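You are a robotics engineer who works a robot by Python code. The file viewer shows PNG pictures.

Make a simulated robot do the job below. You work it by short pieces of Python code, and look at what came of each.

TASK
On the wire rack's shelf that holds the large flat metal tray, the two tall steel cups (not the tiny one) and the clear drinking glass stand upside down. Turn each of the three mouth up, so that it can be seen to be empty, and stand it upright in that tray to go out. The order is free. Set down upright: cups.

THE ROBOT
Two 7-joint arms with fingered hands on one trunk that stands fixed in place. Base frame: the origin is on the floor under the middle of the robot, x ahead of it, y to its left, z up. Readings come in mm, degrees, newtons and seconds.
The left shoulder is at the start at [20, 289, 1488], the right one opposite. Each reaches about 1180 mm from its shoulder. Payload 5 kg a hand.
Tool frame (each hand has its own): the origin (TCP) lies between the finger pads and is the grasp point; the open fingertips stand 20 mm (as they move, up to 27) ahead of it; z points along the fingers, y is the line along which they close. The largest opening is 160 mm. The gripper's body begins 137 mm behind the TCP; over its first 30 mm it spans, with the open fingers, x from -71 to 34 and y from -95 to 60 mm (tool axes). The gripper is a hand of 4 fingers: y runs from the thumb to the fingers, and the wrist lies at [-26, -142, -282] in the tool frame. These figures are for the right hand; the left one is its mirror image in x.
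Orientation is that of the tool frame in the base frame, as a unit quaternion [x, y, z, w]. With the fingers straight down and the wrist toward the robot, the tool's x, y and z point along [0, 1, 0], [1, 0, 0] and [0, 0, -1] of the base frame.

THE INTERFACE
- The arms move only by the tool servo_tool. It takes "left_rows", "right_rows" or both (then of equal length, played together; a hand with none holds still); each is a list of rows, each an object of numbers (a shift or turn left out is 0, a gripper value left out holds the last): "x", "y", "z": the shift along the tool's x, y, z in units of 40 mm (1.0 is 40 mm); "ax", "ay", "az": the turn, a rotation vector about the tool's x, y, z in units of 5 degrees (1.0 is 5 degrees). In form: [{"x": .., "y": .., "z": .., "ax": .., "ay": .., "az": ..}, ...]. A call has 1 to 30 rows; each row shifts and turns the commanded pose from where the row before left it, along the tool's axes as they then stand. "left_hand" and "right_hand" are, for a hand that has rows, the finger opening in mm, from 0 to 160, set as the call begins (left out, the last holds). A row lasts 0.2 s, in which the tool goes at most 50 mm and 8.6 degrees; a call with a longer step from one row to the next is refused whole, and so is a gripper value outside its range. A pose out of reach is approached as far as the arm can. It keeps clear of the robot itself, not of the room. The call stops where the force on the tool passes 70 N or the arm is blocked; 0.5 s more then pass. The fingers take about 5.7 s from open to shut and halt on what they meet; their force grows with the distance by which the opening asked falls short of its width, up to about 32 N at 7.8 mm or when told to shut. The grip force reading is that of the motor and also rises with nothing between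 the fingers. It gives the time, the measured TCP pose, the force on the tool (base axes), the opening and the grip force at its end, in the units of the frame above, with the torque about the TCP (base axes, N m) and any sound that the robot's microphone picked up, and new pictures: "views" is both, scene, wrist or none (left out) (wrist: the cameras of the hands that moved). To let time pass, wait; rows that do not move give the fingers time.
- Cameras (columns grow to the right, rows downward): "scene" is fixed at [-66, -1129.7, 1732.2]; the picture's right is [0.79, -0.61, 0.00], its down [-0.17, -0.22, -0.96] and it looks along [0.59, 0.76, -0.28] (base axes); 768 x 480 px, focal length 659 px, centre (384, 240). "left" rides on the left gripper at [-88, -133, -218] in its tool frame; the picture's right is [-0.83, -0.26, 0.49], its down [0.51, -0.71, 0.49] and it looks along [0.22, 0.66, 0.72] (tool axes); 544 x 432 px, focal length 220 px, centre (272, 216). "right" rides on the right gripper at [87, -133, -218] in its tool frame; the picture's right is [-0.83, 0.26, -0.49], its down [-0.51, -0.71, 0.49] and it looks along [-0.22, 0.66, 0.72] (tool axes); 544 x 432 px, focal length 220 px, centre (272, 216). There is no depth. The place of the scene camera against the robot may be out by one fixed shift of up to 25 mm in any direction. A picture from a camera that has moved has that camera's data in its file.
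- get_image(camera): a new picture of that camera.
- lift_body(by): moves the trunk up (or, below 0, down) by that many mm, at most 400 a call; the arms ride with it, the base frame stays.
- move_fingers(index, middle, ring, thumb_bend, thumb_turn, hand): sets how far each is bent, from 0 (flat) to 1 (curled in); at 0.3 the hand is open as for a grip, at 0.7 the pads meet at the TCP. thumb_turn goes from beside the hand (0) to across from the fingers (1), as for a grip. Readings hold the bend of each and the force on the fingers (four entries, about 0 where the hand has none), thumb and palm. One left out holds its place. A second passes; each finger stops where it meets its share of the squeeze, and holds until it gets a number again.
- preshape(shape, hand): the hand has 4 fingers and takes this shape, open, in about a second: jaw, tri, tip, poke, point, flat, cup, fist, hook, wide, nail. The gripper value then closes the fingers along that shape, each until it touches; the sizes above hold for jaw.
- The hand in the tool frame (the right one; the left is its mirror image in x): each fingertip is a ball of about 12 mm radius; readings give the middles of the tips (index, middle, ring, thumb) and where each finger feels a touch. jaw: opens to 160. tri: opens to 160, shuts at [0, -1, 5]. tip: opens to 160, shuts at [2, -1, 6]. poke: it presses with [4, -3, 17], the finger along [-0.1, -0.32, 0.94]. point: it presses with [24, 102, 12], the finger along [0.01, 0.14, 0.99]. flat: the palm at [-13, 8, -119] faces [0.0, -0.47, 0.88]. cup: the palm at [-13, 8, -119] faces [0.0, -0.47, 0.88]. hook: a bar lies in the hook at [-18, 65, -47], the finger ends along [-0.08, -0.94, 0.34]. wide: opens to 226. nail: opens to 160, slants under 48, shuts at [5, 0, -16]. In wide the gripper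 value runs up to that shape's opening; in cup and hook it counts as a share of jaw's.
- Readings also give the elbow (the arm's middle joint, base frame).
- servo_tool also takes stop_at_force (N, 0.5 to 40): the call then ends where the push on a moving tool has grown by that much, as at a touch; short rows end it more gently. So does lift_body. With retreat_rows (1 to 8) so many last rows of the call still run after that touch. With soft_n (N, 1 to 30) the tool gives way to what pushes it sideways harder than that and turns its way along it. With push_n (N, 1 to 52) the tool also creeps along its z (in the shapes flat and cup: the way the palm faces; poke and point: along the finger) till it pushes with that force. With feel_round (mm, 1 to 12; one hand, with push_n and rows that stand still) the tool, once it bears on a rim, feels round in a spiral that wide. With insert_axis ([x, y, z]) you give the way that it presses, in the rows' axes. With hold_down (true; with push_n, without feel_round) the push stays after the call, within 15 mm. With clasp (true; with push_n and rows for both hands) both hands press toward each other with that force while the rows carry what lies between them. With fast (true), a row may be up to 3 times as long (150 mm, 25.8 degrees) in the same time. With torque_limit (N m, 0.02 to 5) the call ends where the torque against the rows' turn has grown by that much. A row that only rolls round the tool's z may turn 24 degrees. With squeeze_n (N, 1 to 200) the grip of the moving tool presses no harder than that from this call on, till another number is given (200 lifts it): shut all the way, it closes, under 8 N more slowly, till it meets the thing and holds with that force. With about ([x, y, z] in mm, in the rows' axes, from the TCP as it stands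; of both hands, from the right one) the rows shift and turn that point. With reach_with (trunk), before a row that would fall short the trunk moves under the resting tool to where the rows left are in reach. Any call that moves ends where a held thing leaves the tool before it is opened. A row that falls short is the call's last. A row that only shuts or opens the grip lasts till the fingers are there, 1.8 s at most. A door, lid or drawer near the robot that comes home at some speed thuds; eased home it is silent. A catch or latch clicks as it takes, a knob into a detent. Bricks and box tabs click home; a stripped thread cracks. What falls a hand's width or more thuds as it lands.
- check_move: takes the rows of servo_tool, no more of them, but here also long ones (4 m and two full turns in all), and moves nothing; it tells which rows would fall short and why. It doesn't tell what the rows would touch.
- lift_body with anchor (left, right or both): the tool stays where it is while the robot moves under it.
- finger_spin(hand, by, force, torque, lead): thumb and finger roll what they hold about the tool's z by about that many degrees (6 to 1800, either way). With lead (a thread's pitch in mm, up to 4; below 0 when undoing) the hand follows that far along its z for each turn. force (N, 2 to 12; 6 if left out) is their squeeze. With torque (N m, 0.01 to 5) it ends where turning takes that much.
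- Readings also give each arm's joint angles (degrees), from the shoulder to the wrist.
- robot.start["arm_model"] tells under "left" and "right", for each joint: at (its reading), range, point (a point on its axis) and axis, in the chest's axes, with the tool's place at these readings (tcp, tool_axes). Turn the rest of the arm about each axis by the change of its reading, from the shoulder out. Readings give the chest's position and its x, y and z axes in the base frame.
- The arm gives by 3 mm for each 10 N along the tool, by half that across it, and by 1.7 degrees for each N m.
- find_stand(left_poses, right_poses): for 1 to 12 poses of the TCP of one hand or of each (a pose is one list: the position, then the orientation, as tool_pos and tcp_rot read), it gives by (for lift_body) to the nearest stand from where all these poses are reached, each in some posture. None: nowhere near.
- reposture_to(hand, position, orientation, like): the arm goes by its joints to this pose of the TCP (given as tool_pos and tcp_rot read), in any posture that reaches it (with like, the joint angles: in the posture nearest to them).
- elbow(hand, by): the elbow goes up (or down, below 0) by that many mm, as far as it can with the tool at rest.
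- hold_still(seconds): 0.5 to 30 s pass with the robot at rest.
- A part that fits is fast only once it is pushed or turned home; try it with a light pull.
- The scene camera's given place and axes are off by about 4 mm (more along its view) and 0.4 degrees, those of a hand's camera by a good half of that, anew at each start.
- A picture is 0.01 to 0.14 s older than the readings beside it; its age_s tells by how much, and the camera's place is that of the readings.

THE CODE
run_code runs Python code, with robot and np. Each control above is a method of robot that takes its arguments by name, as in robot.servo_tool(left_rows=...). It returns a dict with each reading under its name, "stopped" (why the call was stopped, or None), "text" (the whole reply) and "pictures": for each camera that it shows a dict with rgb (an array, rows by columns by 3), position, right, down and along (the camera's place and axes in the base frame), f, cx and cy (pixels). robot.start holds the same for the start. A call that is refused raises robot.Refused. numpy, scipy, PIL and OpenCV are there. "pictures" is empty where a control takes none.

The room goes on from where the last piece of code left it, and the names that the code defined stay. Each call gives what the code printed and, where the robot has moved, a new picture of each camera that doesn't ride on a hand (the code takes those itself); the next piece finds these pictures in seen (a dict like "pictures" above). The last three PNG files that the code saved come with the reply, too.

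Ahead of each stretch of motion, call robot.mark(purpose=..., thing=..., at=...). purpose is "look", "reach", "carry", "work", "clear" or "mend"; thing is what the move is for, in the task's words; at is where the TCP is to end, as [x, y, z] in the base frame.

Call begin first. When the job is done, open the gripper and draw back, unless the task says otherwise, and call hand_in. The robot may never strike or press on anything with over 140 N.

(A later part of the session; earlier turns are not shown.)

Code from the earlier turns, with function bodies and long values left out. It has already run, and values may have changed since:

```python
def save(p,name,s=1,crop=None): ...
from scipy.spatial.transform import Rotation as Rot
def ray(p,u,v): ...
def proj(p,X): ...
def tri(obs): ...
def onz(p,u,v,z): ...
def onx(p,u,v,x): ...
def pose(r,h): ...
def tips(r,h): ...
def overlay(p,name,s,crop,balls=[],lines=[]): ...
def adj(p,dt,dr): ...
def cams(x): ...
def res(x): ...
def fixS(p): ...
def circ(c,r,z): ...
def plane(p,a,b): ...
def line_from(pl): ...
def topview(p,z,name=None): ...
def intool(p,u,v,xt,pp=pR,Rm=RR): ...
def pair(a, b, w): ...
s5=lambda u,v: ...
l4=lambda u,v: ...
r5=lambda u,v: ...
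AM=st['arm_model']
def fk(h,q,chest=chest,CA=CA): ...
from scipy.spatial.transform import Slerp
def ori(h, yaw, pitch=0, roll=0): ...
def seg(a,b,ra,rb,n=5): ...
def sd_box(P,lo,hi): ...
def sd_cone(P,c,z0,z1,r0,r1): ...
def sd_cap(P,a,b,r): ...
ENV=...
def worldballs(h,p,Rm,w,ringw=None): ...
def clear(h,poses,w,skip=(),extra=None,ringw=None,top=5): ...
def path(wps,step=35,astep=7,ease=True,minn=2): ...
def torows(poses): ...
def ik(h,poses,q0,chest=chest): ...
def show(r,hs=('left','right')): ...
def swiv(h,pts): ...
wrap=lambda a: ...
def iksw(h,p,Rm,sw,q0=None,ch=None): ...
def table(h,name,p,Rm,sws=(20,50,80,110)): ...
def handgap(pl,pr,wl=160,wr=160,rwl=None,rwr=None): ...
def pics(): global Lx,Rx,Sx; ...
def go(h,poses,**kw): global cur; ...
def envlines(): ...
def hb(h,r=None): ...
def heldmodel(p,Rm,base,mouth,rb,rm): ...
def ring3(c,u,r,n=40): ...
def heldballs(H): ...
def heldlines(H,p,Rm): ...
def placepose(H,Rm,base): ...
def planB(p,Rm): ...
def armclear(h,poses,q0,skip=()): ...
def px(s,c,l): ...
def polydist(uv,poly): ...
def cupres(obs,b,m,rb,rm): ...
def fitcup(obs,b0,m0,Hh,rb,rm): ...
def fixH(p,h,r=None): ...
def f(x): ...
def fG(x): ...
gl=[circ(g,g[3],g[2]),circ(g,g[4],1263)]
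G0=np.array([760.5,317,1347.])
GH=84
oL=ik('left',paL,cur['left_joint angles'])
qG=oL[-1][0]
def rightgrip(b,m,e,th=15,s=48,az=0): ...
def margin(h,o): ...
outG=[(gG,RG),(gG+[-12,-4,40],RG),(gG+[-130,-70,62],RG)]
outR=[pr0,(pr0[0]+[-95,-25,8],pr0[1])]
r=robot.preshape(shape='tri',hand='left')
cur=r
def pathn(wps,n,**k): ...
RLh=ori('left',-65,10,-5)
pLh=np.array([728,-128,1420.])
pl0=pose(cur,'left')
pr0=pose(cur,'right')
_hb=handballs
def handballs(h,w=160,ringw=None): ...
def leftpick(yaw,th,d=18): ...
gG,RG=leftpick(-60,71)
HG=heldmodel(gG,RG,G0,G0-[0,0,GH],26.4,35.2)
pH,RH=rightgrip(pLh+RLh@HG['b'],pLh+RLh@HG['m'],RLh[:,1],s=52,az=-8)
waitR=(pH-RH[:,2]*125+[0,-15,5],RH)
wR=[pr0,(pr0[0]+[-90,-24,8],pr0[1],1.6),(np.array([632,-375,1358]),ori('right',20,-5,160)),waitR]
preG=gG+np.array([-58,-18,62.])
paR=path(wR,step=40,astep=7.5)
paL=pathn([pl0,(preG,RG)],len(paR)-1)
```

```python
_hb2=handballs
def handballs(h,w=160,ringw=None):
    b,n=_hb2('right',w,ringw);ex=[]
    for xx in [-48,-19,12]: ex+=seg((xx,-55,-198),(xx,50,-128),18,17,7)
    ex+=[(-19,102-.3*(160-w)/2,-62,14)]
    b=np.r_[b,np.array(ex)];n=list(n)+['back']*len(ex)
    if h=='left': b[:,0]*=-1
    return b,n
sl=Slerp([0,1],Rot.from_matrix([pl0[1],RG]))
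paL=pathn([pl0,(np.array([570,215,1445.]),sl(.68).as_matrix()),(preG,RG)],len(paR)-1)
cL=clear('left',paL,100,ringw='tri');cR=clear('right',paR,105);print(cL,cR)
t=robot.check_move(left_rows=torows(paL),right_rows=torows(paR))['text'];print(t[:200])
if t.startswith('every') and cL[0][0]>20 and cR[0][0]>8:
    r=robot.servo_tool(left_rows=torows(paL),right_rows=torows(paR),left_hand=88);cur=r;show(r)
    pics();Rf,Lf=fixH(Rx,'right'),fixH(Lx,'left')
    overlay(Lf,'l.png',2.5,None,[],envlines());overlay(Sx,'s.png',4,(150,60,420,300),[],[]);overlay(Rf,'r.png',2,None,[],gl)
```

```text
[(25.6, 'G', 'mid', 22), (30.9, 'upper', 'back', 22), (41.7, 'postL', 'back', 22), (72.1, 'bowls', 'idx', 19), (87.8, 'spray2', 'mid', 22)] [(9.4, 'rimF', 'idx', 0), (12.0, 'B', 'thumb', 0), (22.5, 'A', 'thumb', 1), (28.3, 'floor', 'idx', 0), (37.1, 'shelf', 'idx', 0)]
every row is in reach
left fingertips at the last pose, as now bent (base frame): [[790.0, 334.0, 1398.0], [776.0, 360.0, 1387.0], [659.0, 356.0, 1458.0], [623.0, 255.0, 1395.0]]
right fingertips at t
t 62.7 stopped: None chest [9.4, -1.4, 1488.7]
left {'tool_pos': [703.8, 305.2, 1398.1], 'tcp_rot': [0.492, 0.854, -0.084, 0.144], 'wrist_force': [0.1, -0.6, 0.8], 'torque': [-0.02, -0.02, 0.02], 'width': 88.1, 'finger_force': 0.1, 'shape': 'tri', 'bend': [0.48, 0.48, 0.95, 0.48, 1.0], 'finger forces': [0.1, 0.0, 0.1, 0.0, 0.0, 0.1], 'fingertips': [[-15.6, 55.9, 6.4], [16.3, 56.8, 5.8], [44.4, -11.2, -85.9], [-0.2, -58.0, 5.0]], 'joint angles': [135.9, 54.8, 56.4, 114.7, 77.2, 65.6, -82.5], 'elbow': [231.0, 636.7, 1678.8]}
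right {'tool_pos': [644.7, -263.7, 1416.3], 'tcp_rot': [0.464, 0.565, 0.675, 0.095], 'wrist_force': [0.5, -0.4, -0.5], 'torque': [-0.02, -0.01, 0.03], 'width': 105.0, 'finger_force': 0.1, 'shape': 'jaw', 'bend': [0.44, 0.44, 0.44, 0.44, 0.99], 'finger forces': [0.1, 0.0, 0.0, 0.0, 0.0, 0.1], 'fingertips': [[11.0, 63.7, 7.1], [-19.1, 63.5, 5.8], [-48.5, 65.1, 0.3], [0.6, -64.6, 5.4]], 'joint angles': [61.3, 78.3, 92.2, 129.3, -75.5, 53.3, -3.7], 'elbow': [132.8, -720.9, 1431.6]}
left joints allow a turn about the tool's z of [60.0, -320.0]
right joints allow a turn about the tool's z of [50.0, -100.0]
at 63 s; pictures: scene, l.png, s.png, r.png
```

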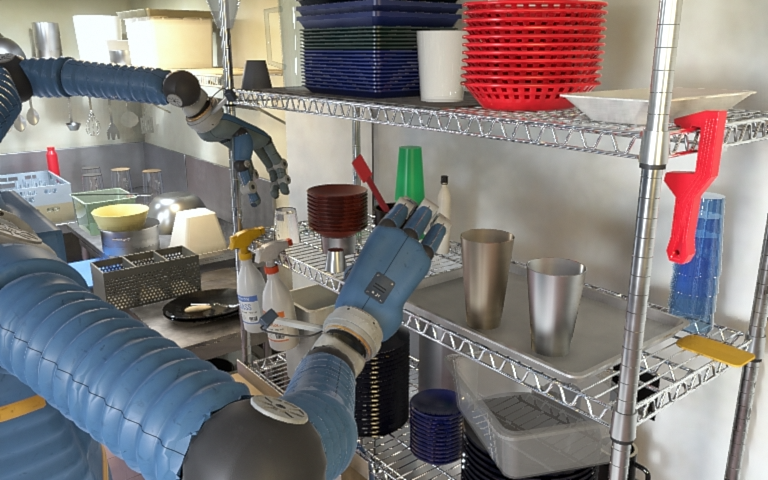

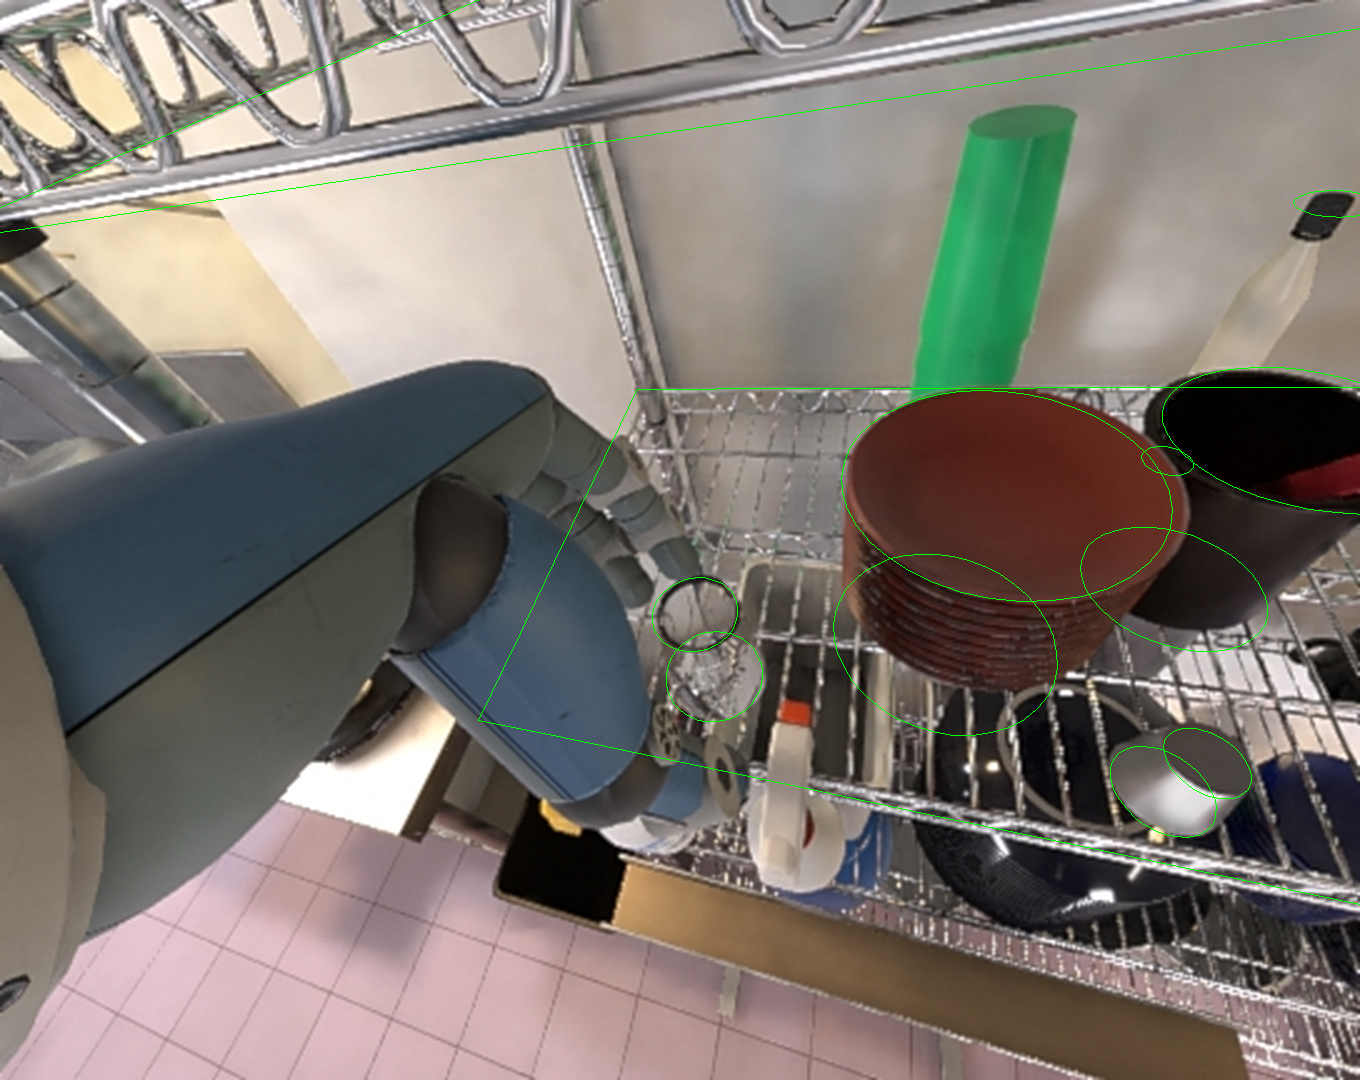

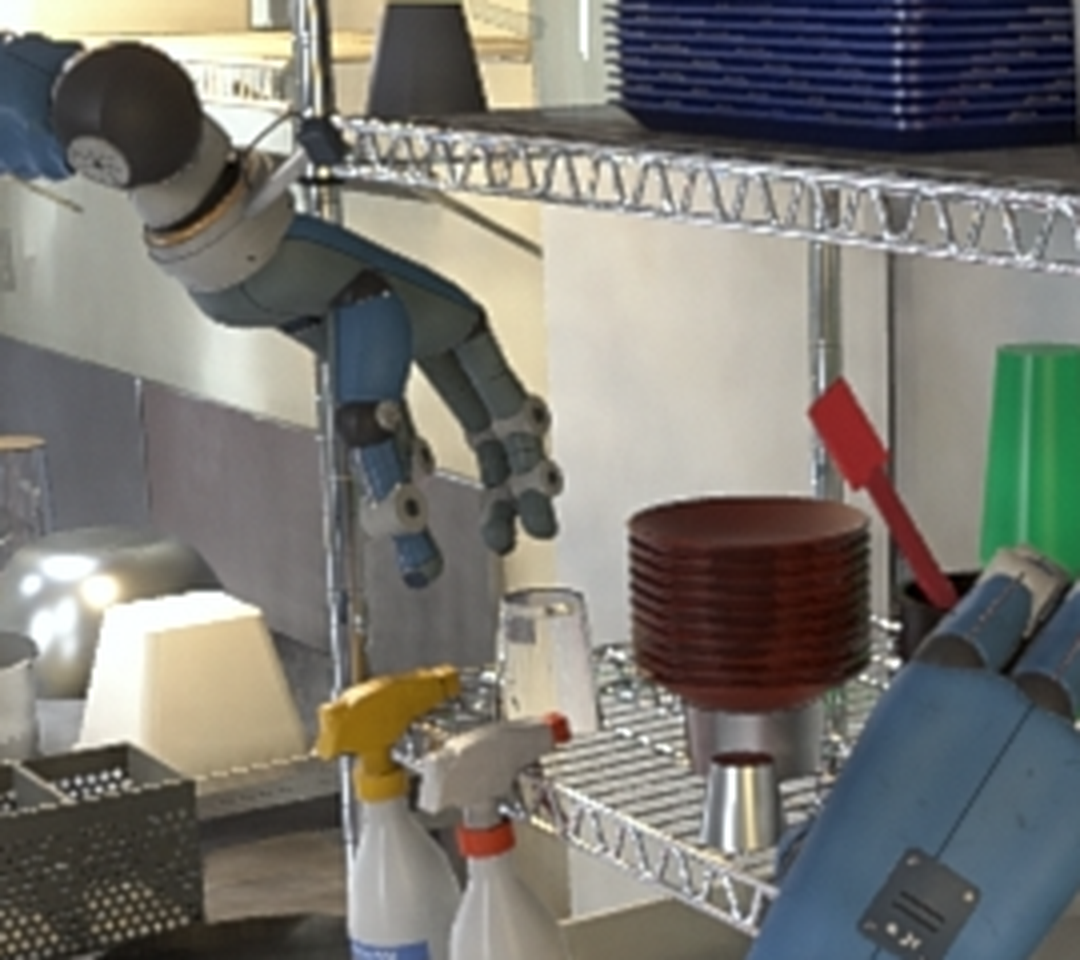

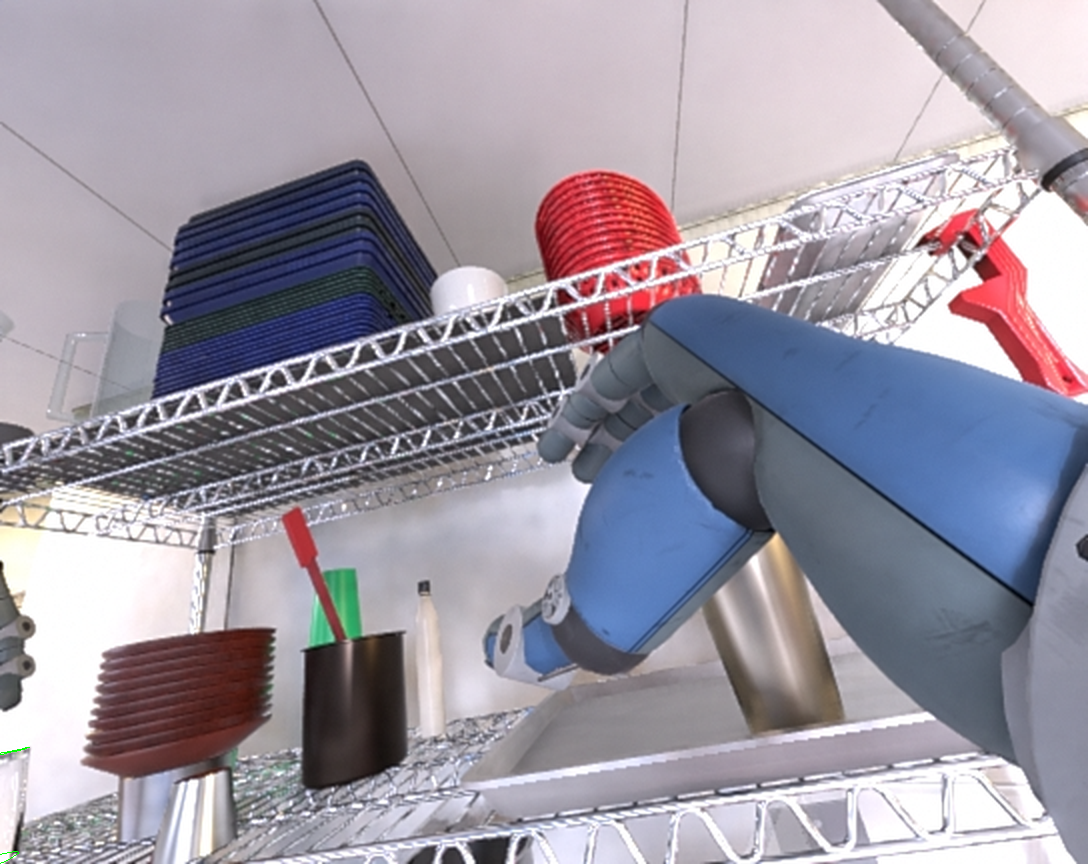

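```python
def avgpic(c,n=4):
    ps=[robot.get_image(camera=c)['pictures'][c] for i in range(n)]
    q=dict(ps[-1]);q['rgb']=np.mean([np.asarray(p['rgb'],float) for p in ps],0)
    return fixS(q) if c=='scene' else fixH(q,c)
La=avgpic('left');save(La,'l.png',12,(240,215,325,300));overlay(La,'g.png',12,(240,215,325,300),[(t,12) for t in tips(cur,'left')],gl)
```

```text
at 63 s; pictures: l.png, g.png
```

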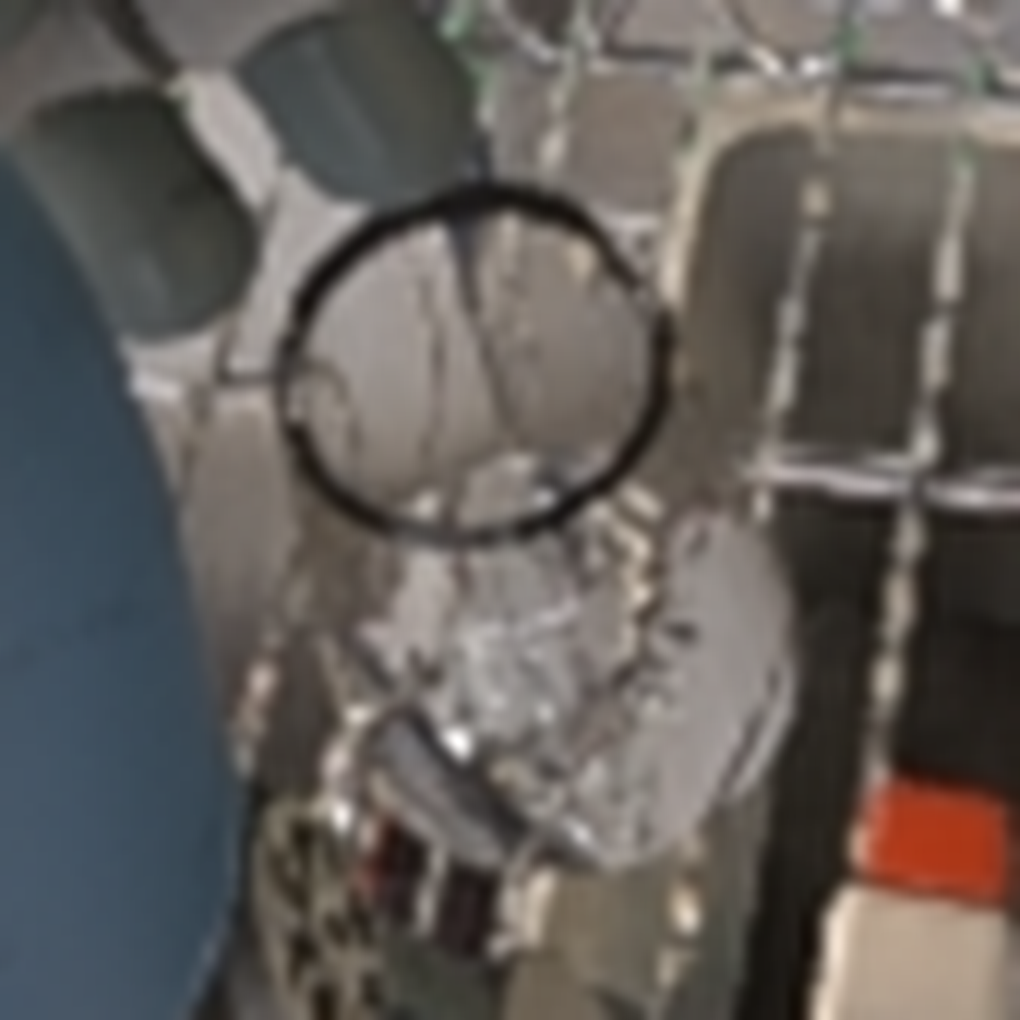

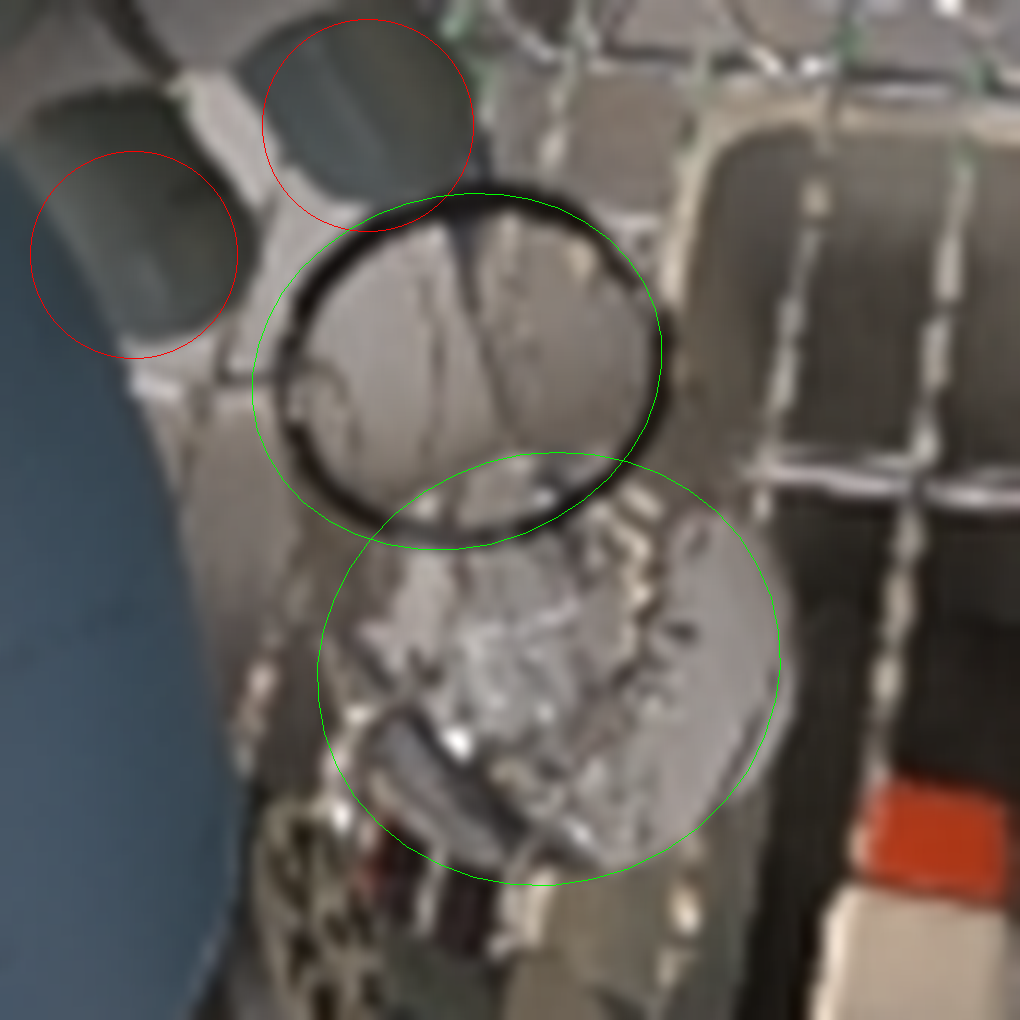

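```python
G0=np.array([761,316,1347.]);ENV['G']=(sd_cone,(761,316),1263,1347,35.2,26.4)
ENV['upper']=(sd_box,(694,-720,1610),(1105,490,2000))
gG,RG=leftpick(-60,71,19)
pa=path([pose(cur,'left'),(gG+[-14,-5,38],RG),(gG+[-3,-1,17],RG,1.4),(gG,RG,1.8)],step=20)
c=clear('left',pa,88,ringw='tri');print(len(pa),c)
if c[0][0]>7:
    r=go('left',pa)
    if not r['stopped'] and max(r['left_finger forces'])<1:
        r=robot.servo_tool(left_rows=[{}]*4,left_hand=0,squeeze_n=6);cur=r;show(r,('left',))
    pics();Rf,Lf=fixH(Rx,'right'),fixH(Lx,'left');overlay(Lf,'l.png',7,(200,180,360,340),[],envlines());overlay(Sx,'s.png',8,(220,150,340,260),[],envlines())
```

```text
8 [(11.2, 'G', 'mid', 3), (28.2, 'upper', 'cam', 5), (30.4, 'spray1', 'thumb', 7), (36.3, 'postL', 'ring', 1), (47.5, 'shelf', 'mid', 7)]
t 64.6 stopped: None chest [10.5, -0.5, 1489.5]
left {'tool_pos': [762.1, 316.4, 1331.4], 'tcp_rot': [0.492, 0.854, -0.084, 0.145], 'wrist_force': [0.7, 0.5, 0.0], 'torque': [0.01, 0.0, -0.02], 'width': 88.1, 'finger_force': 0.1, 'shape': 'tri', 'bend': [0.48, 0.48, 0.95, 0.48, 1.0], 'finger forces': [0.0, 0.0, 0.1, 0.1, 0.0, 0.0], 'fingertips': [[-15.6, 55.9, 6.4], [16.3, 56.8, 5.8], [44.4, -11.2, -85.9], [-0.2, -58.0, 5.0]], 'joint angles': [127.7, 52.0, 54.6, 107.8, 71.8, 58.5, -82.3], 'elbow': [266.4, 625.5, 1655.2]}
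left joints allow a turn about the tool's z of [50.0, -320.0]
err [-0.  -1.7 -1.8] [-0.3 -0.1  0.1]
t 67.6 stopped: None chest [10.6, -0.6, 1489.5]
left {'tool_pos': [762.4, 316.1, 1331.5], 'tcp_rot': [0.493, 0.854, -0.083, 0.145], 'wrist_force': [0.4, 0.2, -1.4], 'mean force': [0.11, -0.21, 0.02], 'torque': [0.02, -0.05, 0.0], 'width': 47.9, 'finger_force': 6.0, 'shape': 'tri', 'bend': [0.6, 0.59, 1.0, 0.57, 1.0], 'finger forces': [2.5, 3.0, 0.1, 0.0, 5.3, 0.0], 'fingertips': [[-15.3, 31.2, 5.9], [15.0, 35.3, 5.3], [45.4, -8.2, -100.7], [0.1, -40.7, 3.4]], 'touch': [[-11.9, 22.2, 6.7], [11.1, 26.4, 9.5], None, [-1.7, -30.1, 5.8]], 'joint angles': [127.7, 52.0, 54.6, 107.9, 71.7, 58.5, -82.2], 'elbow': [266.4, 625.5, 1655.2]}
left_mean force [0.11, -0.21, 0.02]
left_touch [[-11.9, 22.2, 6.7], [11.1, 26.4, 9.5], None, [-1.7, -30.1, 5.8]]
right_mean force [-0.02, 0.01, 0.04]
left joints allow a turn about the tool's z of [50.0, -320.0]
at 68 s; pictures: scene, l.png, s.png
```

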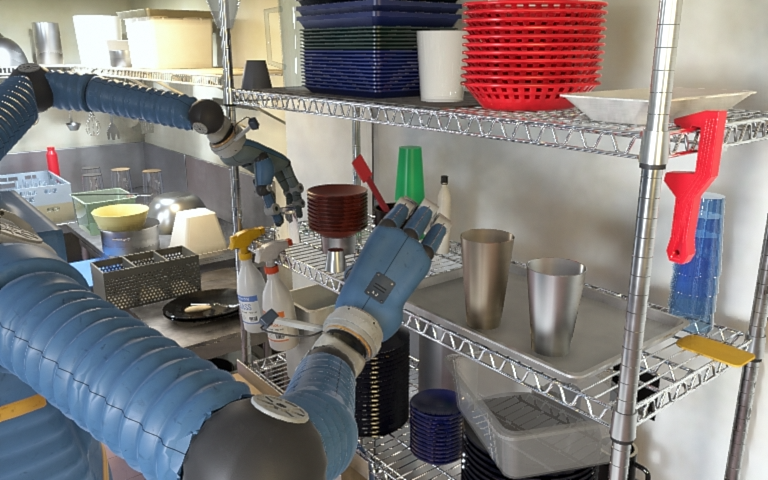

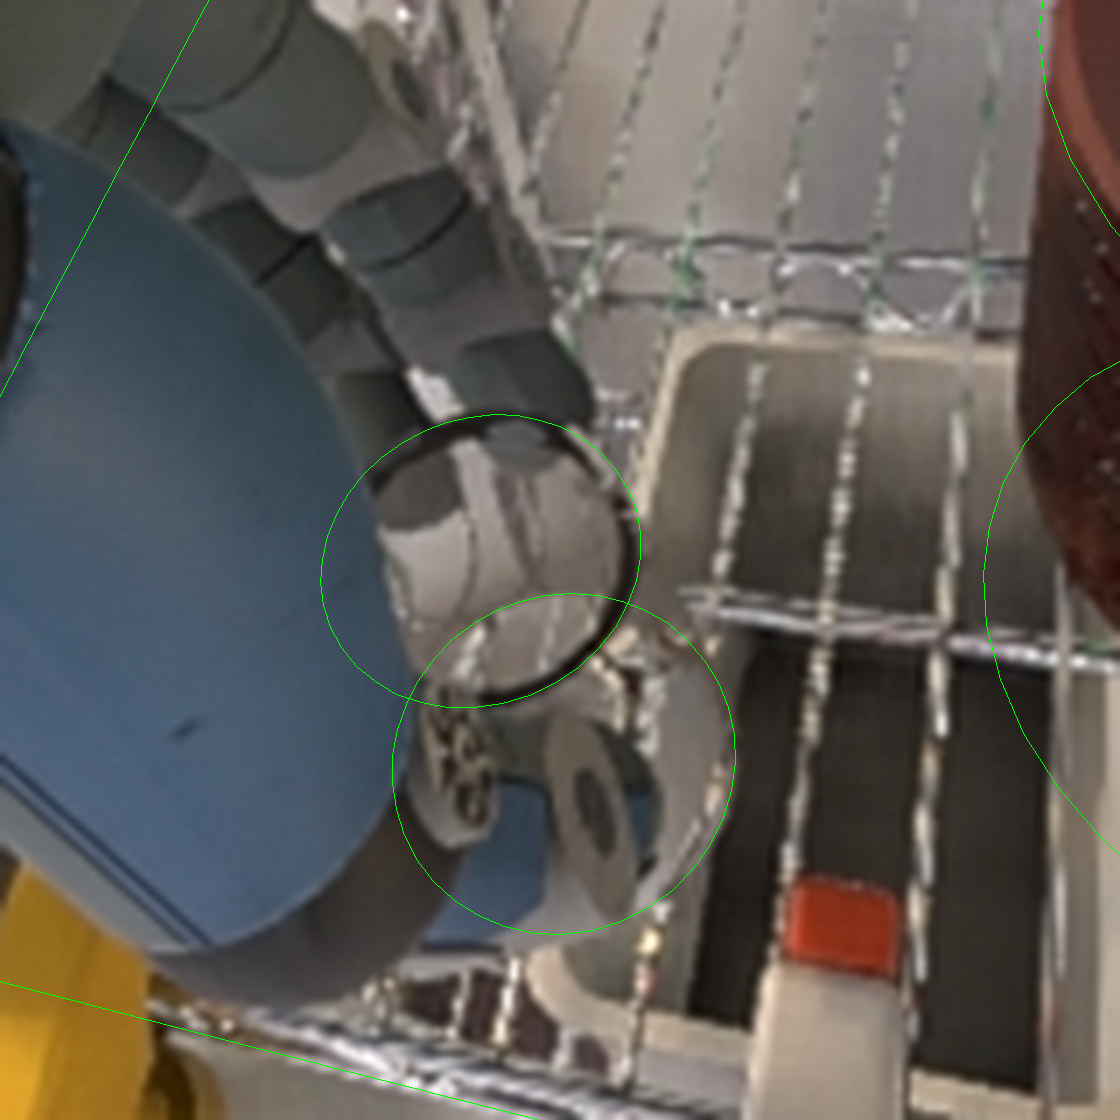

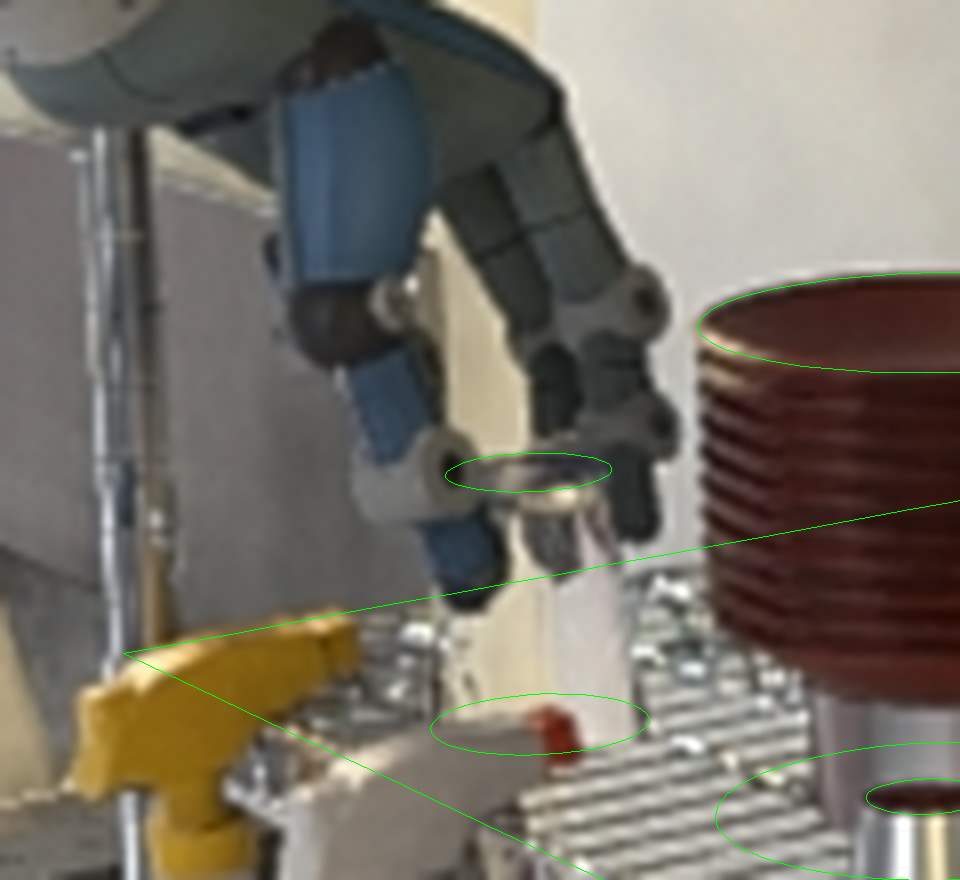

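```python
p,Rm=pose(cur,'left');HG=heldmodel(p,Rm,G0,G0-[0,0,GH],26,34.7)
robot.mark(purpose='carry',thing='clear drinking glass',at=pLh.tolist())
pa=[(p+np.array([0,0,8.])*t,Rm) for t in [0,.3,.65,1,1,1,1]]
r=go('left',pa)
pics();Rf,Lf=fixH(Rx,'right'),fixH(Lx,'left');hl=heldlines(HG,*pose(cur,'left'));overlay(Lf,'l.png',6,(200,180,360,340),[],hl);overlay(Sx,'s.png',8,(220,150,340,260),[],hl)
p,Rm=pose(cur,'left');sl=Slerp([0,1],Rot.from_matrix([Rm,RLh]))
w=[(p,Rm),(p+[-14,-2,34],Rm,3),(np.array([665,270,1385]),sl(.08).as_matrix(),1.2),(np.array([605,130,1405]),sl(.4).as_matrix()),(np.array([630,-50,1420]),sl(.8).as_matrix()),(pLh,RLh,1.2)]
pa=path(w,step=33,astep=6);print(len(pa),clear('left',pa[2:],52,skip=('G',),ringw='tri',extra=heldballs(HG),top=8))
print(min(handgap(x,pose(cur,'right'),52,160,'tri') for x in pa),armclear('left',pa,cur['left_joint angles']))
a,ra,na=worldballs('right',*pose(cur,'right'),160);print(min((np.linalg.norm((x[0]+heldballs(HG)[:,:3]@x[1].T)[:,None]-a[None],axis=2)-ra).min() for x in pa))
print(robot.check_move(left_rows=torows(pa))['text'])
```

```text
t 68.9 stopped: None chest [10.9, -0.5, 1489.5]
left {'tool_pos': [762.7, 315.9, 1341.7], 'tcp_rot': [0.492, 0.854, -0.084, 0.144], 'wrist_force': [0.2, 0.6, -2.0], 'mean force': [0.03, 0.28, -1.54], 'torque': [-0.02, 0.0, 0.03], 'width': 47.8, 'finger_force': 5.4, 'shape': 'tri', 'bend': [0.6, 0.59, 1.0, 0.57, 1.0], 'finger forces': [2.5, 2.8, 0.1, 0.0, 5.1, 0.0], 'fingertips': [[-15.3, 31.2, 5.9], [15.0, 35.3, 5.3], [45.0, -7.3, -102.6], [0.1, -40.7, 3.4]], 'touch': [[-12.4, 22.2, 7.0], [10.4, 25.9, 9.7], None, [-0.5, -29.8, 5.8]], 'joint angles': [128.4, 51.8, 54.8, 107.5, 72.8, 59.0, -83.0], 'elbow': [268.4, 623.8, 1659.9]}
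left_mean force [0.03, 0.28, -1.54]
left_touch [[-12.4, 22.2, 7.0], [10.4, 25.9, 9.7], None, [-0.5, -29.8, 5.8]]
right_mean force [0.08, -0.25, 0.07]
left joints allow a turn about the tool's z of [50.0, -150.0]
err [ 0.3 -0.2  2.2] [-0.1  0.2  0.1]
24 [(15.6, 'spray1', 'held', 0), (24.0, 'spray2', 'held', 0), (24.4, 'upper', 'flange', 1), (30.4, 'shelf', 'held', 0), (37.0, 'postL', 'ring', 3), (45.9, 'pot', 'back', 21), (55.9, 'bowls', 'held', 0), (56.9, 'spat', 'back', 21)]
(109.6, 'thumb', 'thumb') ([(55.7, 'upper', 1), (100.1, 'postL', 0), (203.4, 'spray1', 23), (222.4, 'bowls', 23)], array([ 99.3,  27.5,  75.2, 116.4,   7.9,  58.7,   6.5]), array([ 426.9,  465.5, 1546.3]))
78.84469382605981
every row is in reach
left fingertips at the last pose, as now bent (base frame): [[759.0, -122.0, 1427.0], [757.0, -117.0, 1397.0], [670.0, -34.0, 1391.0], [690.0, -150.0, 1419.0]]
at 69 s; pictures: scene, l.png, s.png
```

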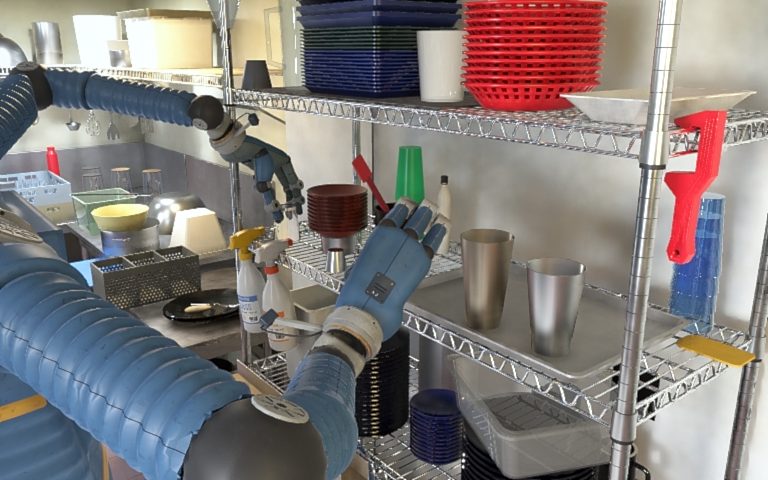

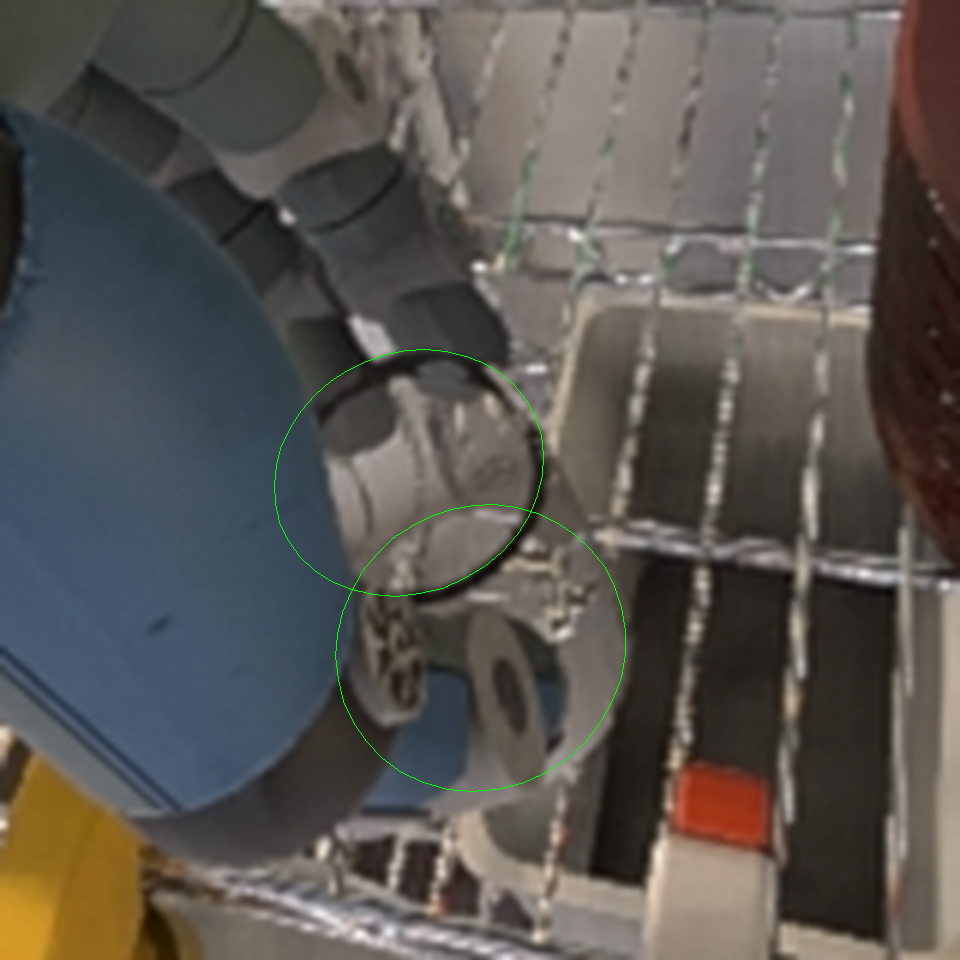

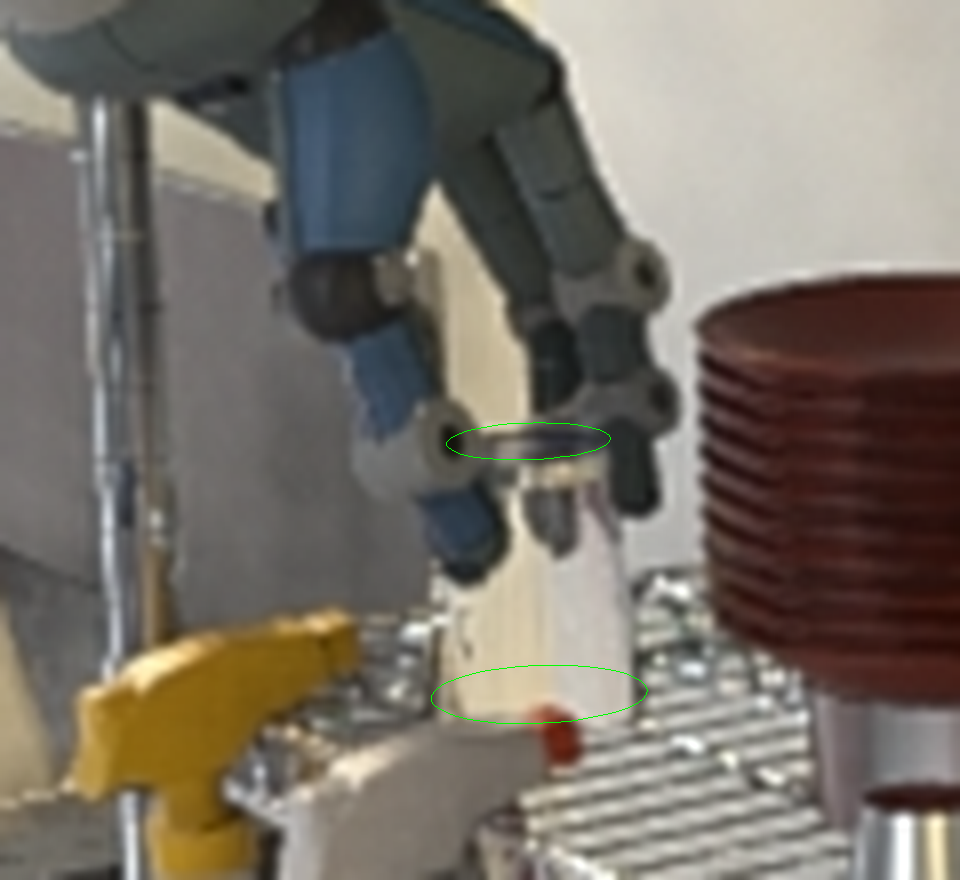

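```python
pa=[(p+np.array([dx,0,dz]),Rm) for dx,dz in [(0,0),(0,3),(-1,10),(-3,19),(-8,28),(-16,35)]]
r=go('left',pa,left_hand=0,squeeze_n=13)
if not r['stopped'] and r['left_width']>44 and min(r['left_finger forces'][:2])>3:
    p,Rm=pose(cur,'left')
    w=[(p,Rm),(np.array([665,270,1388]),sl(.08).as_matrix(),1.3),(np.array([605,130,1405]),sl(.4).as_matrix()),(np.array([630,-50,1420]),sl(.8).as_matrix()),(pLh,RLh,1.2)]
    pa=path(w,step=33,astep=6);c=clear('left',pa,52,skip=('G',),ringw='tri',extra=heldballs(HG));print(c)
    if c[0][0]>15:
        r=go('left',pa,right_rows=[{}]*(len(pa)-1),right_hand=160)
pics();Rf,Lf=fixH(Rx,'right'),fixH(Lx,'left');hl=heldlines(HG,*pose(cur,'left'));overlay(Lf,'l.png',2.5,None,[],hl);overlay(Rf,'r.png',4,(100,150,400,400),[],hl)
```

```text
t 70.3 stopped: None chest [8.3, -1.5, 1489.3]
left {'tool_pos': [744.9, 317.8, 1375.5], 'tcp_rot': [0.494, 0.854, -0.081, 0.143], 'wrist_force': [-0.3, -0.7, -2.1], 'torque': [0.06, 0.0, 0.05], 'width': 45.3, 'finger_force': 13.2, 'shape': 'tri', 'bend': [0.6, 0.59, 1.0, 0.57, 1.0], 'finger forces': [5.9, 6.1, 0.1, 0.0, 12.4, 0.1], 'fingertips': [[-16.2, 31.5, 6.1], [15.4, 34.4, 6.1], [44.7, -6.0, -103.6], [0.0, -39.3, 4.7]], 'touch': [[-11.9, 21.4, 6.7], [11.9, 25.9, 9.0], None, [-0.7, -29.6, 6.0]], 'joint angles': [132.1, 52.7, 55.4, 108.9, 75.8, 61.9, -84.6], 'elbow': [253.8, 625.2, 1672.1]}
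left_touch [[-11.9, 21.4, 6.7], [11.9, 25.9, 9.0], None, [-0.7, -29.6, 6.0]]
left joints allow a turn about the tool's z of [50.0, -320.0]
err [-1.8  1.9 -1.2] [ 0.4 -0.1 -0.2]
[(22.1, 'spray1', 'held', 1), (25.4, 'spray2', 'held', 0), (29.1, 'upper', 'flange', 0), (33.0, 'postL', 'ring', 1), (44.8, 'shelf', 'held', 0)]
t 75.0 stopped: None chest [9.1, -3.1, 1487.0]
left {'tool_pos': [727.1, -131.0, 1419.2], 'tcp_rot': [0.383, 0.664, -0.37, 0.525], 'wrist_force': [-0.3, -0.7, -1.8], 'torque': [0.02, 0.02, -0.01], 'width': 44.5, 'finger_force': 13.3, 'shape': 'tri', 'bend': [0.61, 0.59, 1.0, 0.57, 1.0], 'finger forces': [5.1, 7.3, 0.0, 0.1, 12.2, 0.0], 'fingertips': [[-14.4, 31.1, 5.1], [15.4, 34.4, 6.1], [44.7, -6.0, -103.6], [0.0, -39.3, 4.7]], 'touch': [[-12.5, 21.1, 6.7], [11.5, 25.3, 8.9], None, [-1.0, -29.6, 5.9]], 'joint angles': [100.4, 27.7, 74.5, 118.2, 7.8, 59.9, 7.6], 'elbow': [426.2, 464.3, 1554.8]}
left_touch [[-12.5, 21.1, 6.7], [11.5, 25.3, 8.9], None, [-1.0, -29.6, 5.9]]
left joints allow a turn about the tool's z of [340.0, -330.0]
right joints allow a turn about the tool's z of [50.0, -100.0]
err [-0.9 -3.  -0.8] [-0.   0.2 -0.1]
at 75 s; pictures: scene, l.png, r.png
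```

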